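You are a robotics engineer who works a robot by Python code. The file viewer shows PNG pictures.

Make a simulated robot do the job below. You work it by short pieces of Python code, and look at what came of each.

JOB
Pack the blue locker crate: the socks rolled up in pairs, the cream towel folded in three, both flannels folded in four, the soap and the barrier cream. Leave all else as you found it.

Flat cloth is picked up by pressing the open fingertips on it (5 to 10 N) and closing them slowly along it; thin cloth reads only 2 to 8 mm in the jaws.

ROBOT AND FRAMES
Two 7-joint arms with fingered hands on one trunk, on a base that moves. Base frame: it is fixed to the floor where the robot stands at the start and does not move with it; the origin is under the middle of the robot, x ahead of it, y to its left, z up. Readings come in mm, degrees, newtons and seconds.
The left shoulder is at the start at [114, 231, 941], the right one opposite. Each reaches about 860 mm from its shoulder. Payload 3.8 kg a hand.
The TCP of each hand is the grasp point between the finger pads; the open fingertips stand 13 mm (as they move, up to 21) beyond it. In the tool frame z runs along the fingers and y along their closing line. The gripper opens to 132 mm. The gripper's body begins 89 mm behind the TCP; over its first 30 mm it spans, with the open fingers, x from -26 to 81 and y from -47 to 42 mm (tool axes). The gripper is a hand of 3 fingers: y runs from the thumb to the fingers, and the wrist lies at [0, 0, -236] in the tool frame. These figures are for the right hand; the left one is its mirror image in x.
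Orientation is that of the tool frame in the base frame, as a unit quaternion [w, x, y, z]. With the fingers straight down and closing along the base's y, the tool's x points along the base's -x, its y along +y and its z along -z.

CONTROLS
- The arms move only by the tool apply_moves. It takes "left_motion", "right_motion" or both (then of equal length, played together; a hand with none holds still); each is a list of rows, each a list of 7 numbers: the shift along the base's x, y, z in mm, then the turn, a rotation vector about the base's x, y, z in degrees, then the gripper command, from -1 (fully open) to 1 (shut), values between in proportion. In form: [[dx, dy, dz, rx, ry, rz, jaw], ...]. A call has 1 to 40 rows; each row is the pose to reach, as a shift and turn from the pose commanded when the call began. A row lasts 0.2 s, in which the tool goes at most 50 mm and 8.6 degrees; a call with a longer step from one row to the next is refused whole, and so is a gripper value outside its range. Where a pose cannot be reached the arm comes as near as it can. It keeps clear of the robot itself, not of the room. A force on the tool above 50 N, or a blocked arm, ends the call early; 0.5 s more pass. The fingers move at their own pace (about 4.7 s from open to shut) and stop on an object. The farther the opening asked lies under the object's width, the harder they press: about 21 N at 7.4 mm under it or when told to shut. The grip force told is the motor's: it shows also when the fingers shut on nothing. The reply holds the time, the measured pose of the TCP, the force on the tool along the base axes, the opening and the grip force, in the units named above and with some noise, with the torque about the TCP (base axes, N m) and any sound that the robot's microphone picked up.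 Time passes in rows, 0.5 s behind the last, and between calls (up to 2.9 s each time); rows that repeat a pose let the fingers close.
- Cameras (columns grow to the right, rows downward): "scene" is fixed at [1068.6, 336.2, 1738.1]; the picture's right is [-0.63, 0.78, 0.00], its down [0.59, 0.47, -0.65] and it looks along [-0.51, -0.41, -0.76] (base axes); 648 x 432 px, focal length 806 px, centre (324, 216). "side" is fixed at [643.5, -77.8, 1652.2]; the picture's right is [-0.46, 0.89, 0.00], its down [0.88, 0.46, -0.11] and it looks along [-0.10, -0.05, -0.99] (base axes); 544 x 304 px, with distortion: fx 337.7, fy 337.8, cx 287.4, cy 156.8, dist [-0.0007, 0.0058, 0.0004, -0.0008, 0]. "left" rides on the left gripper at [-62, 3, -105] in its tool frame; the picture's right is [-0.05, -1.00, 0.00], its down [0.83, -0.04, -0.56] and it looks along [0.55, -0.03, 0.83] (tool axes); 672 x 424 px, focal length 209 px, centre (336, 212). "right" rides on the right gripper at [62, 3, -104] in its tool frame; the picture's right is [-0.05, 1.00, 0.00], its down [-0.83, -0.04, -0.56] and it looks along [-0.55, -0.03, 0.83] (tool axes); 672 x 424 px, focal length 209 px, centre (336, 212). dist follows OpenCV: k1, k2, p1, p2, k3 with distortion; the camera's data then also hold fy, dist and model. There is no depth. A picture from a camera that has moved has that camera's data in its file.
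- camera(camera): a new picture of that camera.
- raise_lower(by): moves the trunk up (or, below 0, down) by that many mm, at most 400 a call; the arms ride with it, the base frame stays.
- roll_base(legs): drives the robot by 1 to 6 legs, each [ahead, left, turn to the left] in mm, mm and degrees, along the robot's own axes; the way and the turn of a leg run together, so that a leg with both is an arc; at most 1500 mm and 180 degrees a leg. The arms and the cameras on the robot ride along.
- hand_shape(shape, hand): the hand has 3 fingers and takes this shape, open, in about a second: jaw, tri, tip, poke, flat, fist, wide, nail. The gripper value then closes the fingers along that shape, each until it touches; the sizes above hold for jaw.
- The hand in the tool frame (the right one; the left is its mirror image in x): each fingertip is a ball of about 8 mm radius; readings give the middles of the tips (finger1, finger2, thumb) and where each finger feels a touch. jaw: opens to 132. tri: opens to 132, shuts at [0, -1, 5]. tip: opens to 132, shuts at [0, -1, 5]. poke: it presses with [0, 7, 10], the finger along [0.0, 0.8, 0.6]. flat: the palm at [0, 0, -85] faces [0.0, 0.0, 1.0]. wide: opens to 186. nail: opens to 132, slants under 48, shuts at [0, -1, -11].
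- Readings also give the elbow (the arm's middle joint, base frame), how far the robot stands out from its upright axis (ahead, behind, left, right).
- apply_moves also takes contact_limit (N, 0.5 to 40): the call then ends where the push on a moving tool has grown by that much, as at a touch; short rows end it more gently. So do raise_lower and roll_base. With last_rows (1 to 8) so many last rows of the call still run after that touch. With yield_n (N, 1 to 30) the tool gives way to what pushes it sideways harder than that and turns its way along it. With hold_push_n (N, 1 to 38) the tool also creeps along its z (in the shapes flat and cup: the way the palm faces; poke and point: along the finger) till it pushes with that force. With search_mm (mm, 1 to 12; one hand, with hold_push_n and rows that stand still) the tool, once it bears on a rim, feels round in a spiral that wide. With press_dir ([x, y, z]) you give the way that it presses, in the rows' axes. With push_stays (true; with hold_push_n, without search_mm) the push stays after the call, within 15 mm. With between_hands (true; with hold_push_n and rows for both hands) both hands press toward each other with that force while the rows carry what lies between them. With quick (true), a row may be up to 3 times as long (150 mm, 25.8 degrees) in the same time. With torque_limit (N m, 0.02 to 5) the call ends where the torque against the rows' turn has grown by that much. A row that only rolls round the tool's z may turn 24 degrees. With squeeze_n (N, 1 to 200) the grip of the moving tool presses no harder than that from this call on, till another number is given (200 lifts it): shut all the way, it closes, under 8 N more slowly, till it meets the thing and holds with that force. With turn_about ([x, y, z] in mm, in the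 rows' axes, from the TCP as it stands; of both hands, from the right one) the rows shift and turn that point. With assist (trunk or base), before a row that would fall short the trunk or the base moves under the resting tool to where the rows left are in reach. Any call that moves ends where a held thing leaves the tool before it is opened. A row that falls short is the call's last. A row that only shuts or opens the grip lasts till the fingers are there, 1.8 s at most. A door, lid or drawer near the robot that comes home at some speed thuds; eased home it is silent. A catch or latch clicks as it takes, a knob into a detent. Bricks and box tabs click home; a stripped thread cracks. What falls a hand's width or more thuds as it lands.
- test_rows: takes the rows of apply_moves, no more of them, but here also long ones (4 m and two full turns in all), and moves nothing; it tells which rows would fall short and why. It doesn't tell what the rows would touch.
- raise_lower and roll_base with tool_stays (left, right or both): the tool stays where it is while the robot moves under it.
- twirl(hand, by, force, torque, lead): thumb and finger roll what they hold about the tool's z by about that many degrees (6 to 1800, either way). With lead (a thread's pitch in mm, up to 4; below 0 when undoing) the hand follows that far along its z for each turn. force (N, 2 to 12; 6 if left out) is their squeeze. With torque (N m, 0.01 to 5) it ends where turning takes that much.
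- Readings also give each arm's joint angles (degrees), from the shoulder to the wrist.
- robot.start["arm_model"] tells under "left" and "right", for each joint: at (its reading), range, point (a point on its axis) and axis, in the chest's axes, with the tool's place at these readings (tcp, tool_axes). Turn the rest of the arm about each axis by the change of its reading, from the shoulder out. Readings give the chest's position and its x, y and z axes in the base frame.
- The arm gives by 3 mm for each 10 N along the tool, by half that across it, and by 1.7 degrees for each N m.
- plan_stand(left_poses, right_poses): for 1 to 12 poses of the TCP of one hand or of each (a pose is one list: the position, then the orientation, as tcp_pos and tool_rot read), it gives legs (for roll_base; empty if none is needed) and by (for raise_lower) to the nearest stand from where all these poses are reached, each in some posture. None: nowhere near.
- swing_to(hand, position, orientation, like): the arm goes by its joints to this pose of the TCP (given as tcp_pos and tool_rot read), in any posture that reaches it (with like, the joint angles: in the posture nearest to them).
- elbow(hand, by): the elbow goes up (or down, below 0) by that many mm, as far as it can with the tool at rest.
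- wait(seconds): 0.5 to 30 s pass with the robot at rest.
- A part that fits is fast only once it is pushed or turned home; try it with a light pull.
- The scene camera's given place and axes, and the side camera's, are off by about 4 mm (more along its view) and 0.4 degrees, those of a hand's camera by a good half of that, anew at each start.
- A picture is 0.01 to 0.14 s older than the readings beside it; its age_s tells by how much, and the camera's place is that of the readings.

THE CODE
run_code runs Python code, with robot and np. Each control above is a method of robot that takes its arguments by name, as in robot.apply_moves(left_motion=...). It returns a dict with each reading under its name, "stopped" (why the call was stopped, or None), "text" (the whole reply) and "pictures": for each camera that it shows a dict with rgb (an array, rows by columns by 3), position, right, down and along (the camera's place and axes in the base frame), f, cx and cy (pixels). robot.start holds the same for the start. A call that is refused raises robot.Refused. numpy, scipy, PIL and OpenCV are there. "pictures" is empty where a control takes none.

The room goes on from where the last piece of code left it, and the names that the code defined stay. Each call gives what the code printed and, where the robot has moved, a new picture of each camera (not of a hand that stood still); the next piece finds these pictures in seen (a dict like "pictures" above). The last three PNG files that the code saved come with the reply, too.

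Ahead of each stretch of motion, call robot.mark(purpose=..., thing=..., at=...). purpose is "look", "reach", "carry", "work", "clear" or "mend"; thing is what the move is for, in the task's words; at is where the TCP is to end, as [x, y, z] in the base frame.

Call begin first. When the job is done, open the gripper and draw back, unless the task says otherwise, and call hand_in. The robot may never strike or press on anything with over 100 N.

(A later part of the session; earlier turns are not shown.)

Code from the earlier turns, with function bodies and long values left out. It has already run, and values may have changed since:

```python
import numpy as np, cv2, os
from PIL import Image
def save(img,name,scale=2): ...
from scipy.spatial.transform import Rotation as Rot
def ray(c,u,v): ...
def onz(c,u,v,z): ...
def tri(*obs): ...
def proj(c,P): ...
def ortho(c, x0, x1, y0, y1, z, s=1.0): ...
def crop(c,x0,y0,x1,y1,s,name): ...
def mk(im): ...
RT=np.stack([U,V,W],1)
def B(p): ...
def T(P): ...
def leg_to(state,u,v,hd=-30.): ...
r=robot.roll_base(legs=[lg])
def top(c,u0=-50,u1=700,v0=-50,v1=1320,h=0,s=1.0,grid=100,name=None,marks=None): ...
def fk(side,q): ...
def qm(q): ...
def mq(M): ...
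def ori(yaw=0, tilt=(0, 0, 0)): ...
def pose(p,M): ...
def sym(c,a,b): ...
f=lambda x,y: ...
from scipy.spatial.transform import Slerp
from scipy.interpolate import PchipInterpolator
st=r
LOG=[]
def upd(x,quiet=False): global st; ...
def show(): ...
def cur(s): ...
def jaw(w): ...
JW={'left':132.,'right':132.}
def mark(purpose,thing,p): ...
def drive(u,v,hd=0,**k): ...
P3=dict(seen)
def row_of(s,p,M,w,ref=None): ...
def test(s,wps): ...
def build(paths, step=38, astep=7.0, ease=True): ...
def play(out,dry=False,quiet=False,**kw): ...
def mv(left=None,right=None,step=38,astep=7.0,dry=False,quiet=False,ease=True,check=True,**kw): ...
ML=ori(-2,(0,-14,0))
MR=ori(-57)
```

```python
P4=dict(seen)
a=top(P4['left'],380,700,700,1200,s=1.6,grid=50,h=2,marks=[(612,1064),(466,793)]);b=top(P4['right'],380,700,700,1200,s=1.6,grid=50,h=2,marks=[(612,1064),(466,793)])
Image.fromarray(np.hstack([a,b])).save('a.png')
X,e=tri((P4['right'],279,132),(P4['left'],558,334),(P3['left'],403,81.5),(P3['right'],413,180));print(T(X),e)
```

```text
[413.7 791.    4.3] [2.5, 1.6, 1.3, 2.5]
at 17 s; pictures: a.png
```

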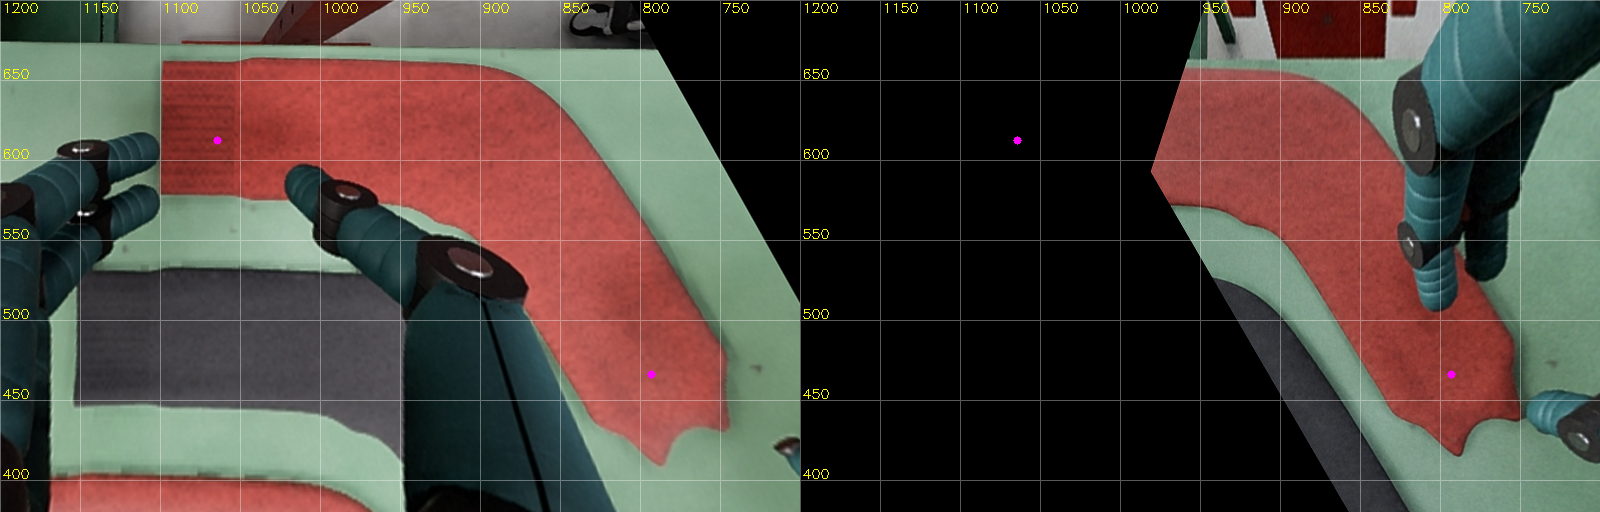

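```python
def rot_t(M,rv): return RT@Rot.from_rotvec(rv,degrees=True).as_matrix()@RT.T@M
ML=rot_t(ori(-2,(0,-13,0)),(2.5,0,0)); MR=ori(-57)@Rot.from_euler('x',1,degrees=True).as_matrix()
print(RT.T@MR)
mark('reach','the far red sock (cuff and toe)',[610,1060,17])
mv(left=[([610,1060,27],ML)],right=[([472,797,25],MR)],step=25)
def still(sides,n,w=None,**kw):
    for s in sides:
        if w is not None: JW[s]=w[s] if isinstance(w,dict) else w
    return upd(robot.apply_moves(**{s+'_motion':[[0,0,0,0,0,0,jaw(JW[s])]]*n for s in sides},**kw))
still(['left','right'],5,hold_push_n=7,press_dir=[0,0,-1])
print(st['text'])
```

```text
[[-0.5  0.8 -0. ]
 [ 0.8  0.5 -0. ]
 [ 0.  -0.  -1. ]]
2 rows: every row is in reach
t 17.9 stopped None | base [-129.2  927.4] -9.3 chest z 1165.0
  left [ 609.5 1060.7   26.4] z [ 23.   5. -97.] y [  3. 100.   5.] w 49.3 gf 0.0 F [-0.1 -0.  -0.1] q [ 92.  29. -85.  25. -88.  67. -67.]
  right [472.4 797.3  25.5] z [  -1.   -1. -100.] y [84. 54. -1.] w 48.7 gf 0.0 F [0.  0.  0.3] q [ 98.  15. -88.  33.  99. -78.  -5.]
   > left joints allow a turn about the tool's z of: [100.0, -240.0]
   > right joints allow a turn about the tool's z of: [180.0, -160.0]
t 19.4 stopped None | base [-129.1  927.3] -9.3 chest z 1165.2
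  left [ 609.7 1060.5   18.5] z [ 23.   4. -97.] y [  3. 100.   5.] w 50.5 gf 0.0 F [1.5 0.6 8.6] q [ 92.  28. -85.  22. -88.  66. -68.]
  right [473.2 797.1  19.7] z [  -0.   -1. -100.] y [84. 54. -1.] w 49.0 gf 0.0 F [-0.7 -0.3  9.9] q [ 98.  14. -88.  31.  99. -78.  -6.]
   > left_touch: [-, -, [5.3, -37.0, 13.1]]
   > left joints allow a turn about the tool's z of: [100.0, -250.0]
   > right joints allow a turn about the tool's z of: [180.0, -160.0]
t: 19.4
left_tcp_pos: [1564.3, 357.6, 836.5]
left_tool_rot: [0.118, 0.273, 0.955, -0.007]
left_contact_force: [1.6, -0.2, 8.6]
left_mean force: [0.55, -0.11, 3.75]
left_ft_torque: [-0.01, 0.02, 0.02]
left_width: 50.5
left_gripper_force: 0.0
left_shape: jaw
left_fingertips: [[-12.5, 32.7, 4.5], [11.8, 33.1, 5.1], [-0.1, -32.9, 4.2]]
left_touch: [-, -, [5.3, -37.0, 13.1]]
left_joint angles: [91.6, 27.8, -84.9, 22.3, -88.1, 66.3, -67.9]
left_elbow: [1309.0, 585.9, 1125.0]
right_tcp_pos: [1314.3, 197.7, 837.7]
right_tool_rot: [-0.001, 0.69, 0.724, -0.005]
right_contact_force: [-0.8, 0.1, 9.9]
right_mean force: [-0.32, -0.16, 4.84]
right_ft_torque: [0.01, -0.28, 0.0]
right_width: 49.0
right_gripper_force: 0.0
right_shape: jaw
right_fingertips: [[11.8, 32.8, 5.3], [-12.6, 32.1, 4.9], [-0.1, -34.0, 3.8]]
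right_joint angles: [97.6, 14.1, -88.0, 30.6, 98.9, -77.7, -6.3]
right_elbow: [1029.2, 246.2, 1135.0]
left joints allow a turn about the tool's z of: [100.0, -250.0]
right joints allow a turn about the tool's z of: [180.0, -160.0]
trunk travel left (down, up): [-460.0, 21.0]
robot x, y, heading: [857.8, 611.6, -39.3]
stands out: [760.0, 280.0, 330.0, 310.0]
chest position: [861.3, 612.1, 1165.2]
chest axes: [[0.7561, -0.6166, -0.2193], [0.632, 0.775, 0.0003], [0.1698, -0.1388, 0.9756]]
at 19 s; pictures: scene, right, left, side
```

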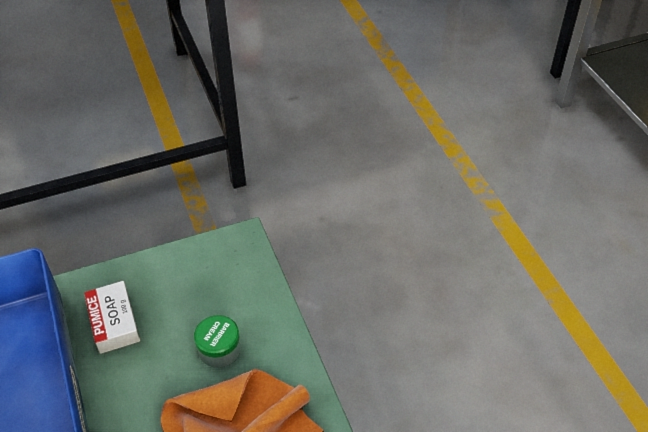

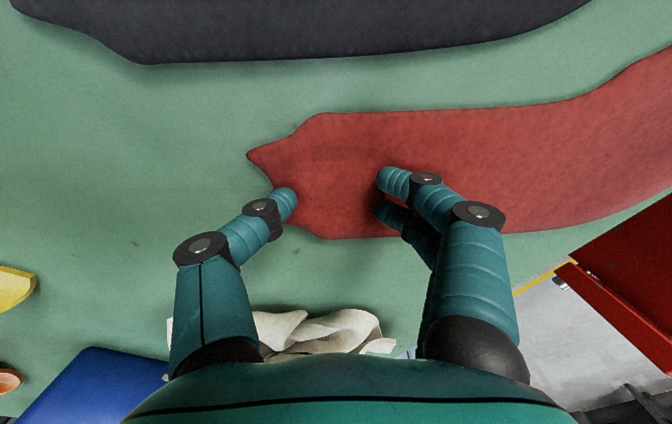

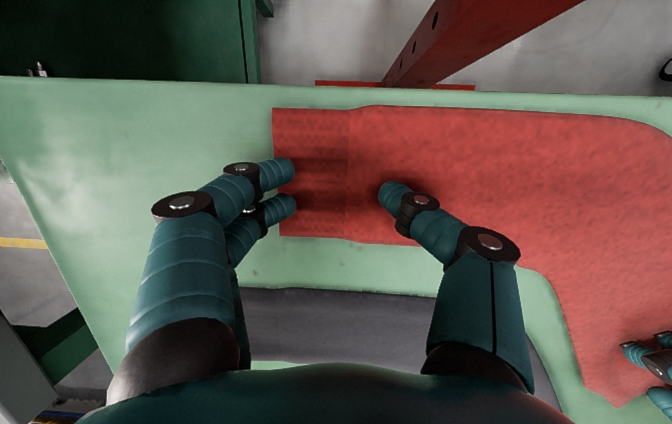

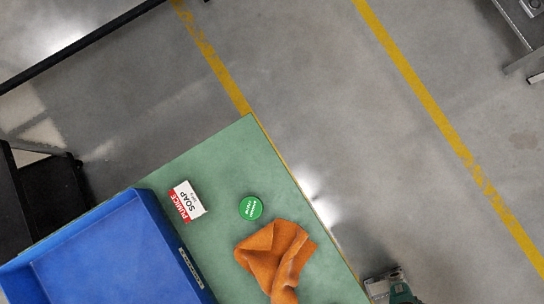

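```python
yv=qm(st['right_tool_rot'])[:,1]; ax=np.cross(yv,[0,0,1]); ax/=np.linalg.norm(ax)
ws=[49,49,42,35,28,21,14,7,0,0,0]
mark('reach','the far red sock (cuff and toe)',[610,1060,18])
upd(robot.apply_moves(left_motion=[[0,0,0,0,0,0,jaw(w)] for w in ws],right_motion=[[0,0,0,*(ax*2.3),jaw(w)] for w in ws],hold_push_n=7,press_dir=[0,0,-1]))
JW['left']=JW['right']=0
print(st['left_fingertips'],st['right_fingertips'])
```

```text
t 21.2 stopped stopped in row 4 (left hand): the held thing left the tool; the commanded pose is now the measured one | base [-129.1  927.3] -9.3 chest z 1165.0
  left [ 610.2 1059.8   18.9] z [ 23.   5. -97.] y [  3. 100.   5.] w 34.2 gf 0.1 F [-0.1  0.3  5.8] q [ 92.  28. -85.  22. -88.  67. -68.]
  right [472.6 796.6  17.7] z [   3.    1. -100.] y [84. 54.  3.] w 18.3 gf 6.3 F [-0.  -0.1  3.8] q [ 97.  18. -88.  38.  98. -75.  -2.]
   > left_touch: [-, [15.4, 29.9, 15.0], -]
   > left joints allow a turn about the tool's z of: [100.0, -250.0]
   > right joints allow a turn about the tool's z of: [170.0, -170.0]
   > stopped in row 4 (left hand): the held thing left the tool; the commanded pose is now the measured one
[[-11.8, 25.5, 4.8], [11.8, 29.0, 6.7], [-0.2, -24.3, 4.2]] [[12.1, 14.6, 3.7], [-11.5, 13.1, 3.3], [0.0, -12.3, 1.3]]
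at 21 s; pictures: scene, right, left, side
```

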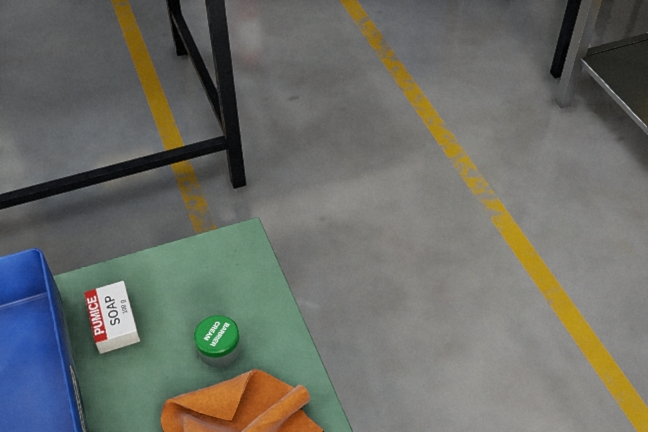

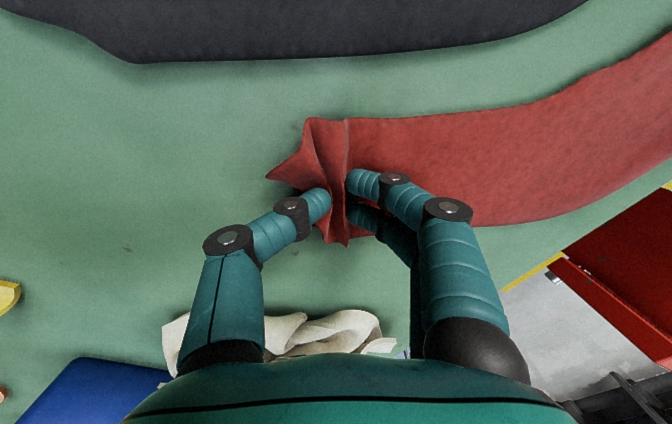

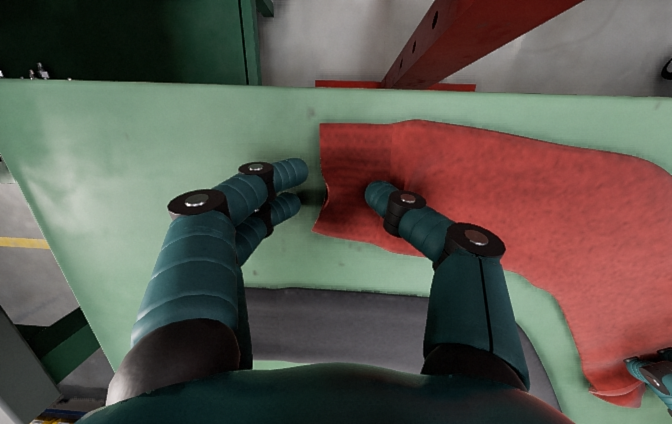

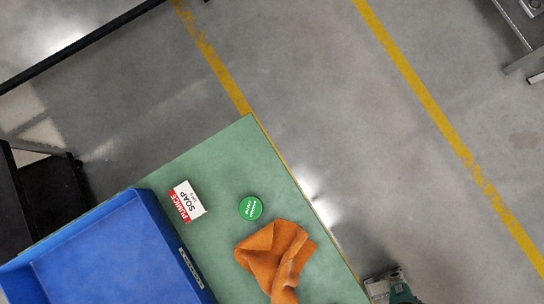

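```python
P5=dict(seen)
a=top(P5['left'],380,700,700,1200,s=1.6,grid=50,h=5);b=top(P5['right'],380,700,700,1200,s=1.6,grid=50,h=5)
Image.fromarray(np.hstack([a,b])).save('a.png')
crop(P5['left'],220,90,480,280,4,'b.png');crop(P5['right'],220,90,480,280,4,'c.png')
print(st['text'])
```

```text
t: 21.2
left_tcp_pos: [1564.3, 356.7, 836.9]
left_tool_rot: [0.117, 0.275, 0.954, -0.005]
left_contact_force: [0.0, 0.3, 5.8]
left_mean force: [-0.03, 0.37, 4.09]
left_ft_torque: [-0.04, 0.01, 0.0]
left_width: 34.2
left_gripper_force: 0.1
left_shape: jaw
left_fingertips: [[-11.8, 25.5, 4.8], [11.8, 29.0, 6.7], [-0.2, -24.3, 4.2]]
left_touch: [-, [15.4, 29.9, 15.0], -]
left_joint angles: [91.8, 27.5, -84.9, 21.7, -88.1, 66.6, -68.3]
left_elbow: [1307.9, 584.0, 1125.1]
right_tcp_pos: [1313.6, 197.6, 835.7]
right_tool_rot: [0.012, 0.689, 0.725, 0.006]
right_contact_force: [-0.1, -0.1, 3.8]
right_mean force: [-0.29, -0.09, 3.26]
right_ft_torque: [0.03, -0.02, 0.0]
right_width: 18.3
right_gripper_force: 6.3
right_shape: jaw
right_fingertips: [[12.1, 14.6, 3.7], [-11.5, 13.1, 3.3], [0.0, -12.3, 1.3]]
right_joint angles: [97.2, 17.9, -88.0, 38.4, 97.8, -74.9, -2.5]
right_elbow: [1018.0, 227.1, 1137.9]
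left joints allow a turn about the tool's z of: [100.0, -250.0]
right joints allow a turn about the tool's z of: [170.0, -170.0]
trunk travel left (down, up): [-460.0, 22.0]
robot x, y, heading: [857.8, 611.6, -39.3]
stands out: [760.0, 280.0, 330.0, 310.0]
chest position: [862.0, 611.5, 1165.0]
chest axes: [[0.7559, -0.6164, -0.2205], [0.632, 0.775, 0.0002], [0.1708, -0.1395, 0.9754]]
stopped in row 4 (left hand): the held thing left the tool; the commanded pose is now the measured one
at 21 s; pictures: a.png, b.png, c.png
```

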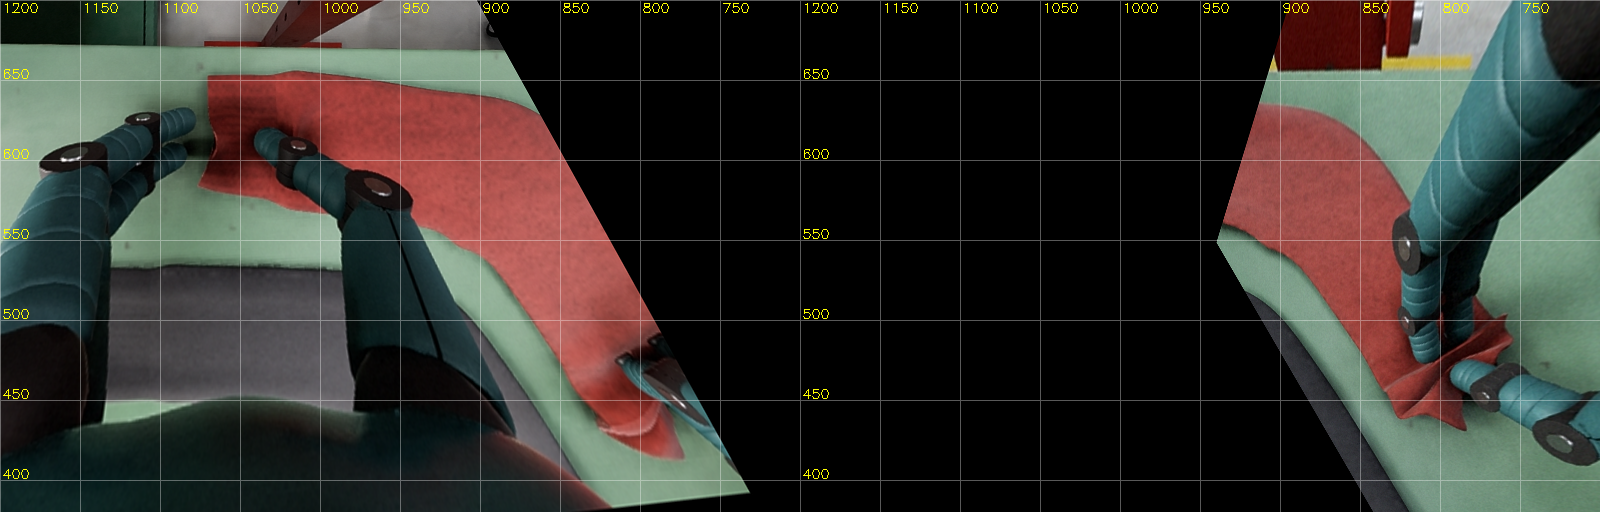

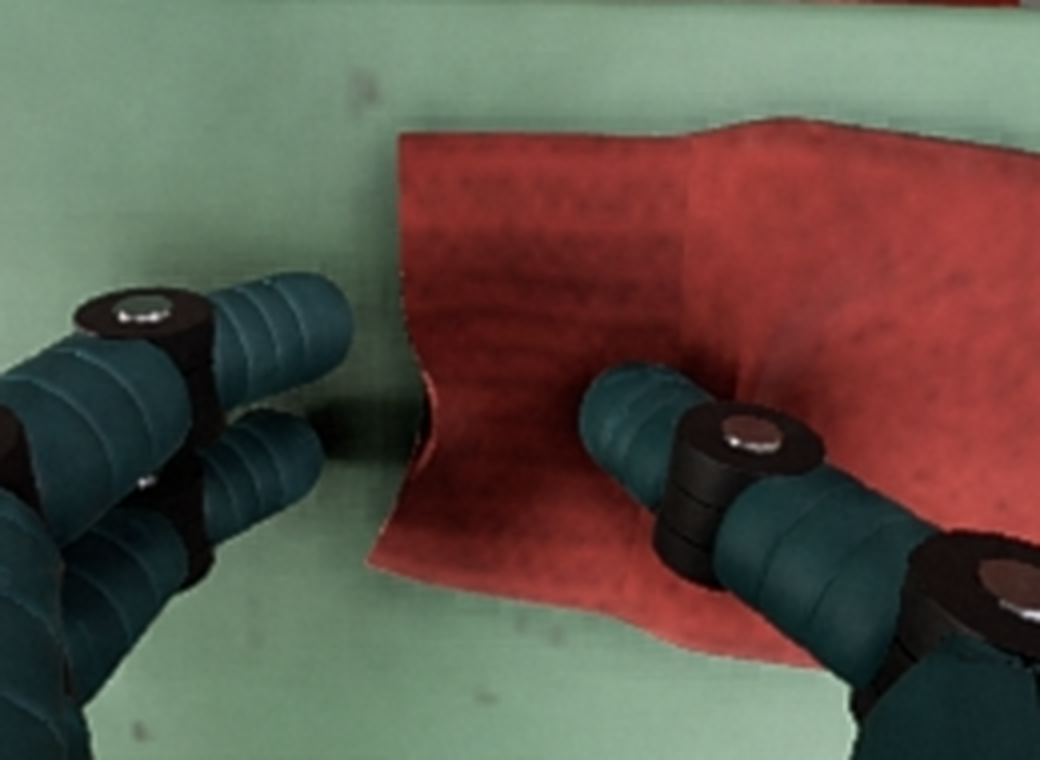

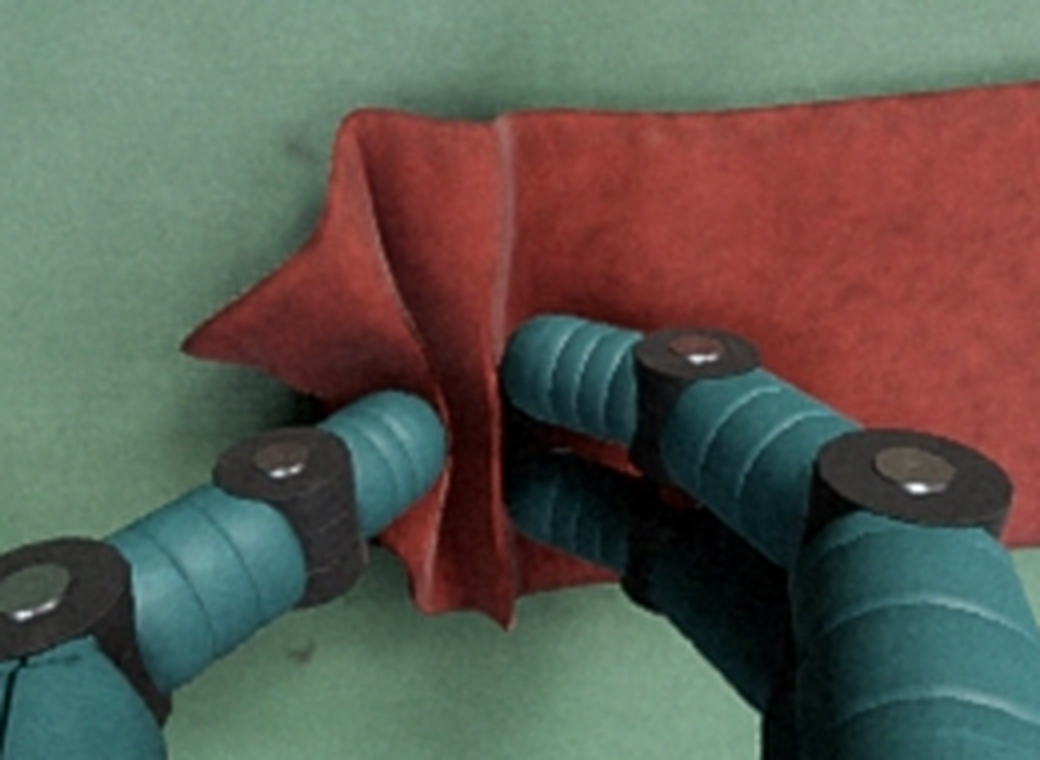

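```python
mark('mend','the far red sock (cuff)',[608,1011,18])
JW['left']=42
ML=rot_t(ori(-4,(0,-13,0)),(2.5,0,0))
mv(left=[([609,1056,29],ML,42),([608,1032,26],ML,42)],step=12,quiet=True)
def pinch(sides,anchor,w0=None,push=7,pre=4,wend=0,extra=3,**kw):
    # anchor: per side, +1 keeps the fingers still, -1 the thumb, 0 closes about the middle
    rows={}
    n=int(np.ceil(max(JW[s]-wend for s in sides)/5.6))
    for s in sides:
        yv=qm(st[s+'_tool_rot'])[:,1].copy(); yv[2]=0; yv/=np.linalg.norm(yv); w=JW[s]
        R_=[[0,0,0,0,0,0,jaw(w)]]*pre
        for i in range(1,n+extra+1):
            d=yv*anchor[s]*min(5.6*i,w-wend-4)/2
            R_.append([float(d[0]),float(d[1]),0,0,0,0,jaw(wend)])
        rows[s+'_motion']=R_; JW[s]=wend
    return upd(robot.apply_moves(**rows,hold_push_n=push,press_dir=[0,0,-1],**kw))
JW['right']=18
pinch(['left','right'],{'left':-1,'right':0},push=6)
print(st['left_fingertips'],st['right_fingertips'])
```

```text
3 rows: every row is in reach
t 24.3 stopped None | base [-129.1  927.3] -9.3 chest z 1165.4
  left [ 606.9 1029.    18.5] z [ 23.   3. -97.] y [  7. 100.   5.] w 28.4 gf 0.0 F [ 0.1 -0.3  6.8] q [ 93.  21. -84.  14. -87.  67. -73.]
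  right [472.8 797.   19.8] z [   2.    0. -100.] y [84. 54.  2.] w 4.9 gf 0.1 F [-0.8 -0.9  8.3] q [ 97.  18. -88.  38.  98. -75.  -3.]
   > left_touch: [-, [15.9, 21.0, 15.2], [4.8, -26.2, 13.7]]
   > left hand out of reach, approached as far as the arm can: row 5 (row 5: the arm is stretched; short by 0.0 mm and 0.0 degrees)
   > left joints allow a turn about the tool's z of: [10.0, 0.0]
   > right joints allow a turn about the tool's z of: [170.0, -170.0]
[[-11.6, 21.8, 4.6], [12.4, 22.0, 5.3], [-0.3, -22.9, 3.9]] [[11.1, 10.0, 4.8], [-12.6, 9.7, 5.5], [0.0, -11.9, 4.9]]
at 24 s; pictures: scene, right, left, side
```

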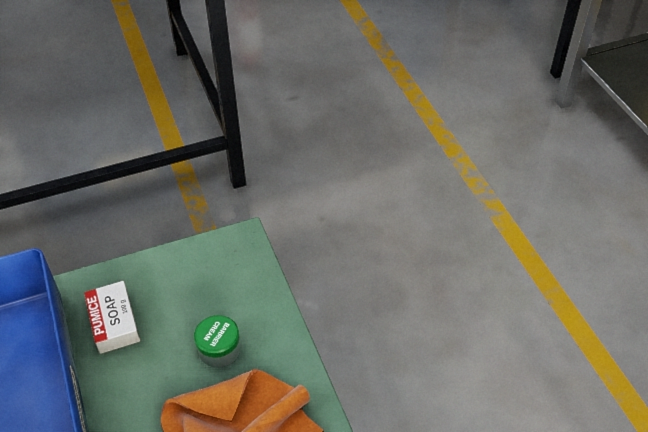

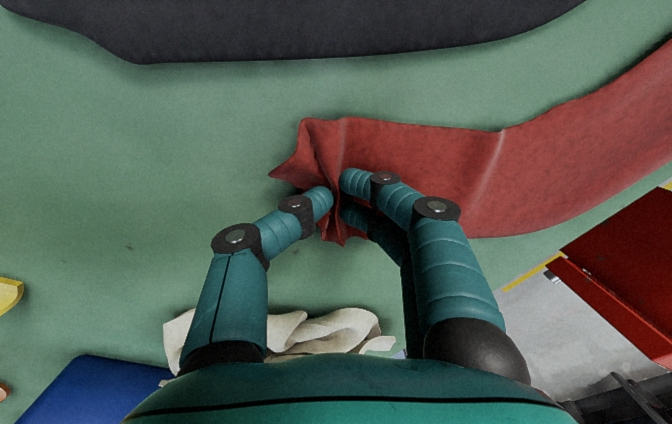

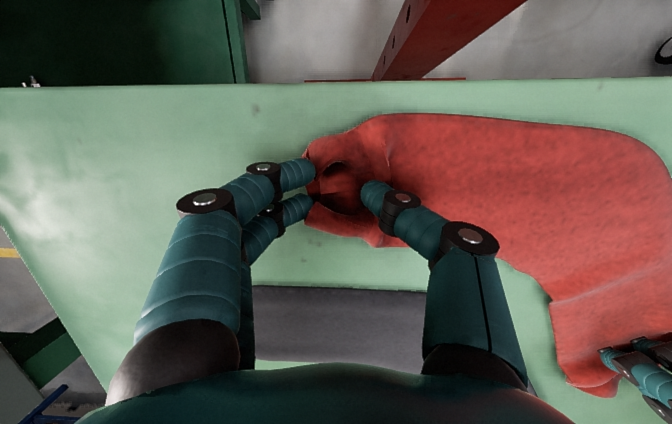

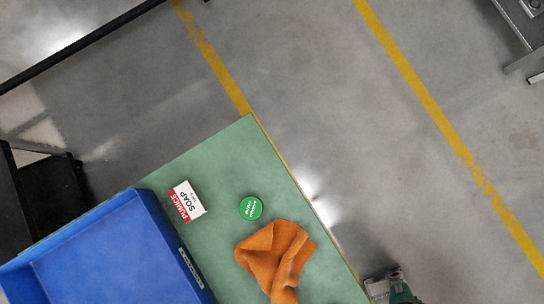

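```python
still(['left','right'],2,w=0)
print(st['left_fingertips'],st['right_fingertips'])
```

```text
t 26.7 stopped None | base [-129.1  927.3] -9.3 chest z 1165.5
  left [ 606.7 1032.2   19.2] z [ 23.   5. -97.] y [  7. 100.   6.] w 0.0 gf 20.7 F [0.  2.3 6.8] q [ 93.  20. -84.  10. -87.  68. -74.]
  right [472.9 797.3  19.9] z [   3.    1. -100.] y [84. 54.  3.] w 0.0 gf 21.0 F [0.4 0.6 7. ] q [ 97.  18. -88.  38.  98. -75.  -2.]
   > left_touch: [-, [16.2, 5.2, 13.9], -]
   > left joints allow a turn about the tool's z of: [10.0, 0.0]
   > right joints allow a turn about the tool's z of: [170.0, -170.0]
[[-11.5, 3.9, 5.6], [12.2, 5.9, 5.0], [0.2, -7.6, 5.3]] [[11.4, 2.9, 5.0], [-12.7, 4.9, 6.0], [0.2, -9.7, 4.4]]
at 27 s; pictures: scene, left, side
```

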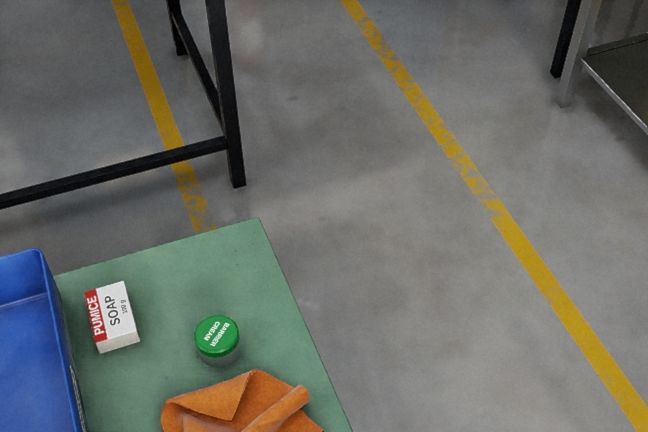

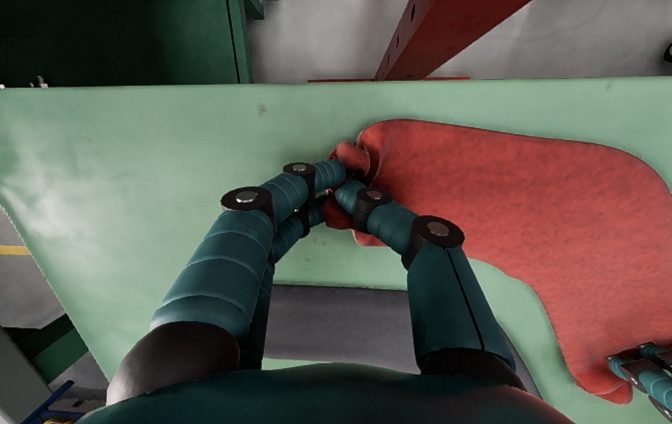

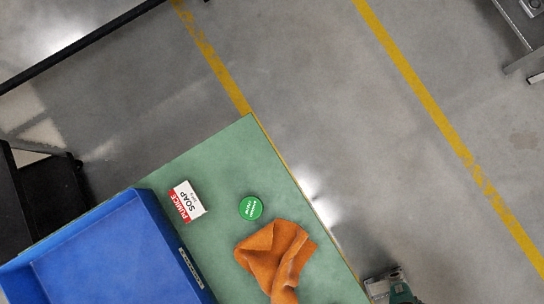

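```python
mark('carry','the far red sock onto its mate',[447,1092,165])
ML=ori(-2,(0,0,0)); MR=ori(-57)
mv(left=[([603,1030,90],None),([560,1050,170],ori(-3,(0,-10,0))),([447,1092,165],ML)],right=[([478,797,90],None),([436,818,170],MR),([325,861,165],MR)],step=28)
```

```text
12 rows: every row is in reach
t 29.7 stopped None | base [-129.1  927.3] -9.3 chest z 1164.3
  left [ 448.  1090.2  161. ] z [  -0.   -0. -100.] y [  3. 100.  -0.] w 0.0 gf 9.8 F [-0.2 -0.   0.1] q [100.  64. -81.  85. -79.  86. -41.]
  right [325.1 860.7 161.7] z [  -0.   -0. -100.] y [84. 54. -0.] w 0.0 gf 21.0 F [-0.1 -0.2 -0.1] q [111.  37. -84.  91. 103. -83.  35.]
   > left joints allow a turn about the tool's z of: [130.0, -210.0]
   > right joints allow a turn about the tool's z of: [140.0, -200.0]
at 30 s; pictures: scene, right, left, side
```

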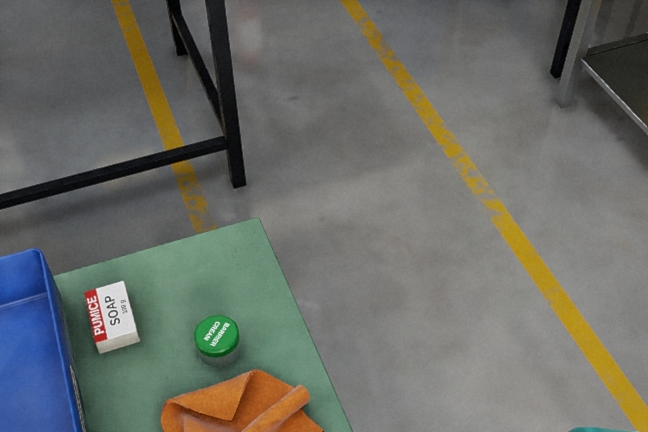

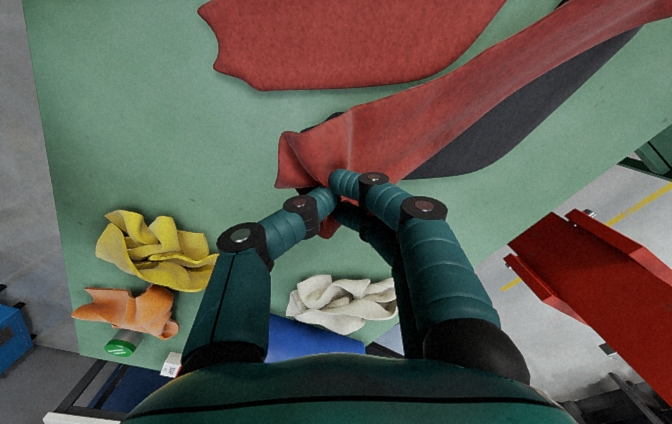

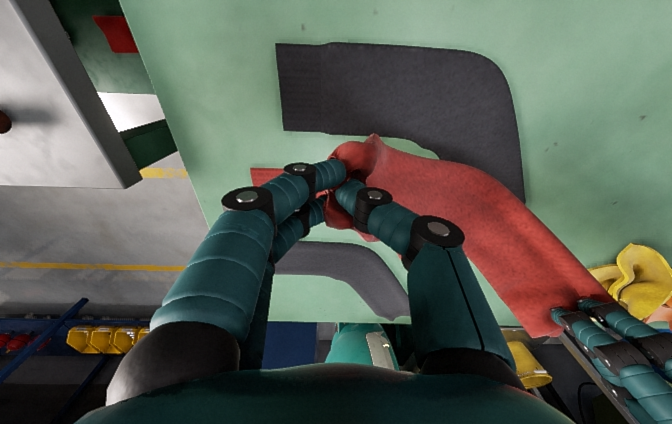

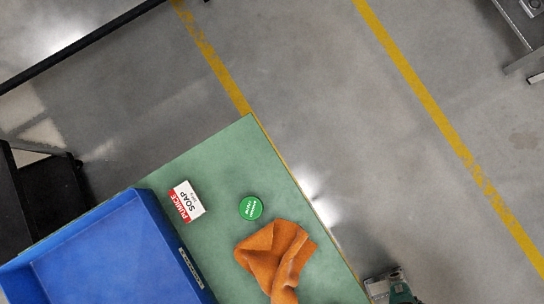

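```python
nrm=np.array([0.869,-0.495,0]); Lf=np.array([356,1144,0.]); Rf=np.array([236,915,0.])
prof=[(100,112),(62,84),(28,55),(0,27)]
mark('carry','the far red sock onto its mate',Lf+[0,0,27])
mv(left=[(Lf+nrm*a+[0,0,h],) for a,h in prof],right=[(Rf+nrm*a+[0,0,h],) for a,h in prof],step=22)
P6=dict(seen) if False else st['pictures']
a=top(P6['left'],100,560,800,1300,s=1.6,grid=50,h=5);b=top(P6['right'],100,560,800,1300,s=1.6,grid=50,h=5)
Image.fromarray(np.hstack([a,b])).save('a.png')
```

```text
10 rows: every row is in reach
t 32.5 stopped None | base [-129.1  927.3] -9.3 chest z 1164.8
  left [ 356.2 1143.    26.7] z [  -0.   -1. -100.] y [  3. 100.  -1.] w 0.0 gf 9.8 F [-0.2 -0.1  0.1] q [ 85.  75. -87. 108. -91.  68. -31.]
  right [235.6 915.1  26.4] z [  -0.   -0. -100.] y [84. 54. -1.] w 0.0 gf 20.8 F [0.  0.  0.4] q [102.  27. -92. 103.  87. -72.  56.]
   > left joints allow a turn about the tool's z of: [140.0, -200.0]
   > right joints allow a turn about the tool's z of: [120.0, -220.0]
Traceback (most recent call last):
  File "code22", line 7, in <module>
    a=top(P6['left'],100,560,800,1300,s=1.6,grid=50,h=5);b=top(P6['right'],100,560,800,1300,s=1.6,grid=50,h=5)
          ~~^^^^^^^^
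KeyError: 'left'
at 33 s; pictures: scene, right, left, side
```

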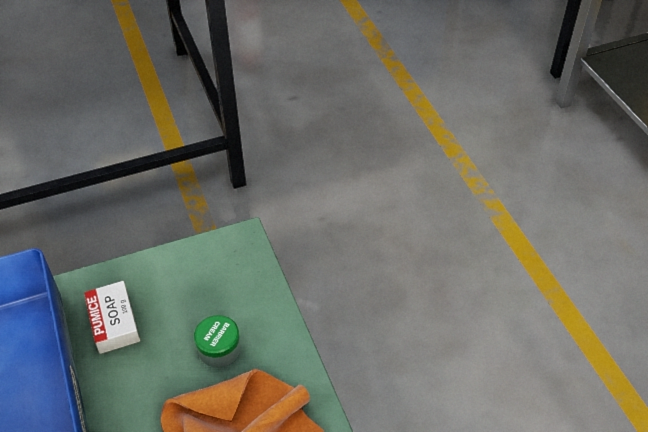

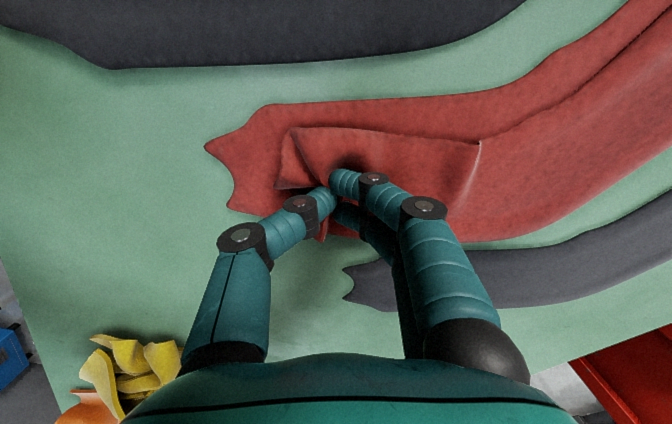

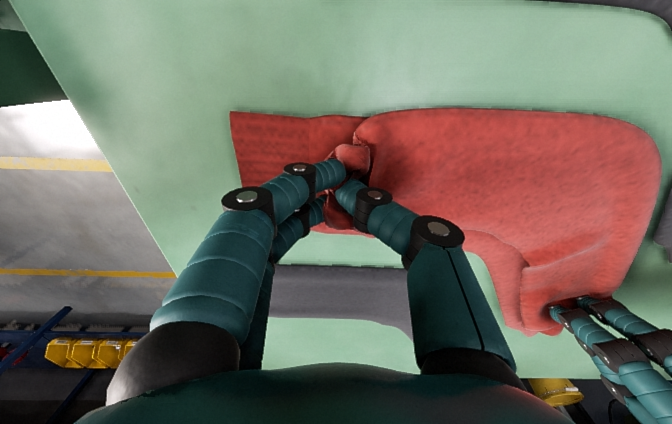

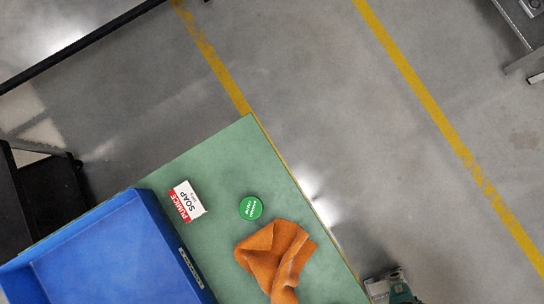

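```python
def cam(n):
    x=robot.camera(camera=n); return x['pictures'][n]
def both(u0,u1,v0,v1,s=1.6,h=5,grid=50,name='a.png',marks=None,P=None):
    P=P or {n:cam(n) for n in('left','right')}
    Image.fromarray(np.hstack([top(P[n],u0,u1,v0,v1,s=s,grid=grid,h=h,marks=marks) for n in P])).save(name); return P
P6=both(100,560,800,1300,P={n:seen[n] for n in('left','right')},h=7)
```

```text
at 33 s; pictures: a.png
```

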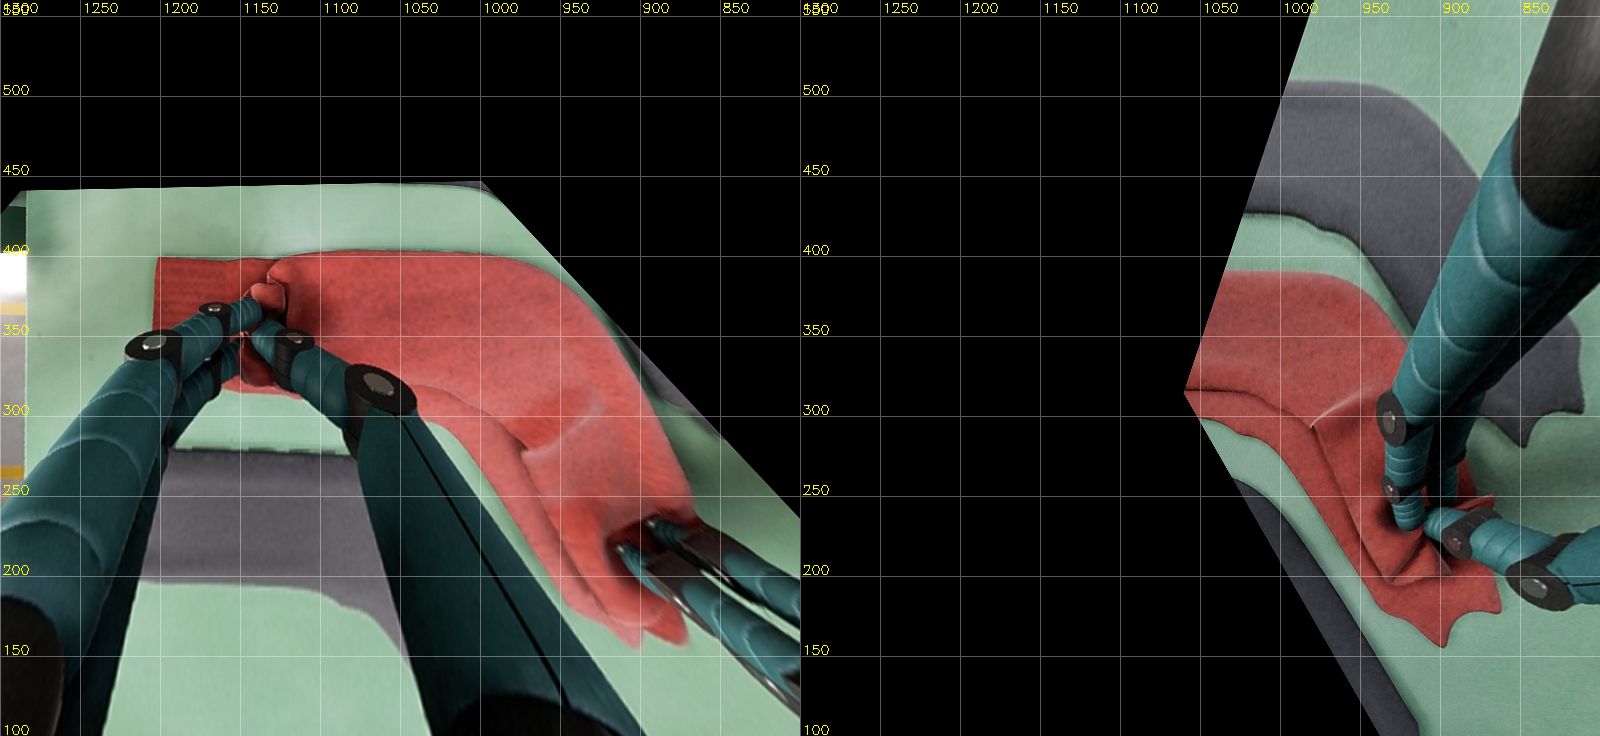

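```python
mark('carry','the red sock onto its mate',[354,1162,23])
fd=np.array([-0.84,-0.545,0])
mv(left=[([354,1162,24],)],right=[([222,915,24],)],step=12,quiet=True)
mark('clear','the red sock',[400,1150,150])
pl=np.array([354,1162,24.]);pr=np.array([222,915,24.])
mv(left=[(pl+[0,18,0],None,42,2.6),(pl+[5,15,60],None,42,30),([420,1140,150],None,42,35)],right=[(pr+fd*18,None,42,2.6),(pr+fd*15+[0,0,60],None,42,30),([290,860,150],None,42,35)],ease=False)
```

```text
2 rows: every row is in reach
13 rows: every row is in reach
t 36.9 stopped None | base [-129.2  927.4] -9.3 chest z 1165.6
  left [ 419.7 1140.5  150.1] z [  -0.    0. -100.] y [  3. 100.   0.] w 42.3 gf 0.1 F [-0.5  0.1 -0.1] q [ 97.  74. -82.  94. -80.  83. -42.]
  right [289.5 860.5 150.6] z [  -1.   -0. -100.] y [84. 54. -1.] w 42.9 gf 0.2 F [-0.2 -0.1  0. ] q [110.  39. -84. 100. 101. -81.  41.]
   > left joints allow a turn about the tool's z of: [130.0, -210.0]
   > right joints allow a turn about the tool's z of: [170.0, -210.0]
at 37 s; pictures: scene, right, left, side
```

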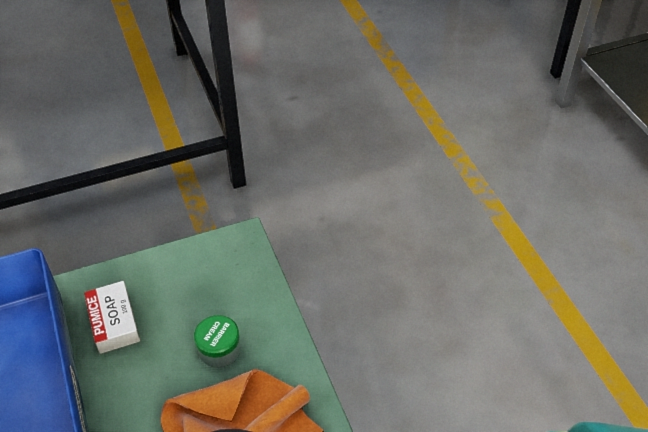

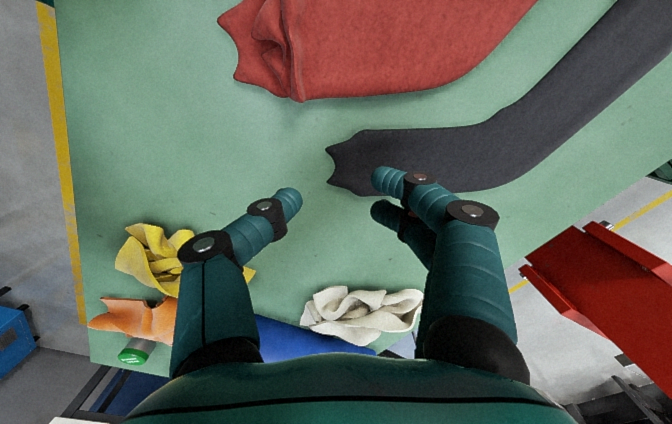

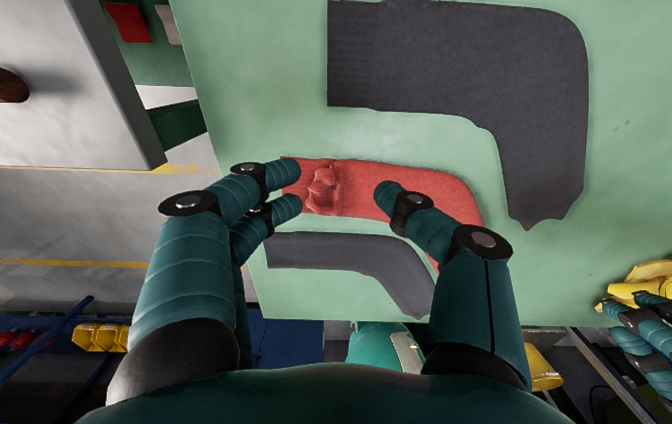

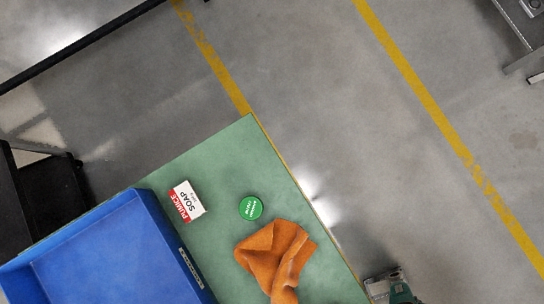

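```python
P7=both(100,560,780,1280,P={n:seen[n] for n in('left','right')},h=6)
crop(P7['left'],260,130,420,240,7,'b.png');crop(P7['right'],190,0,380,130,6,'c.png')
```

```text
at 37 s; pictures: a.png, b.png, c.png
```

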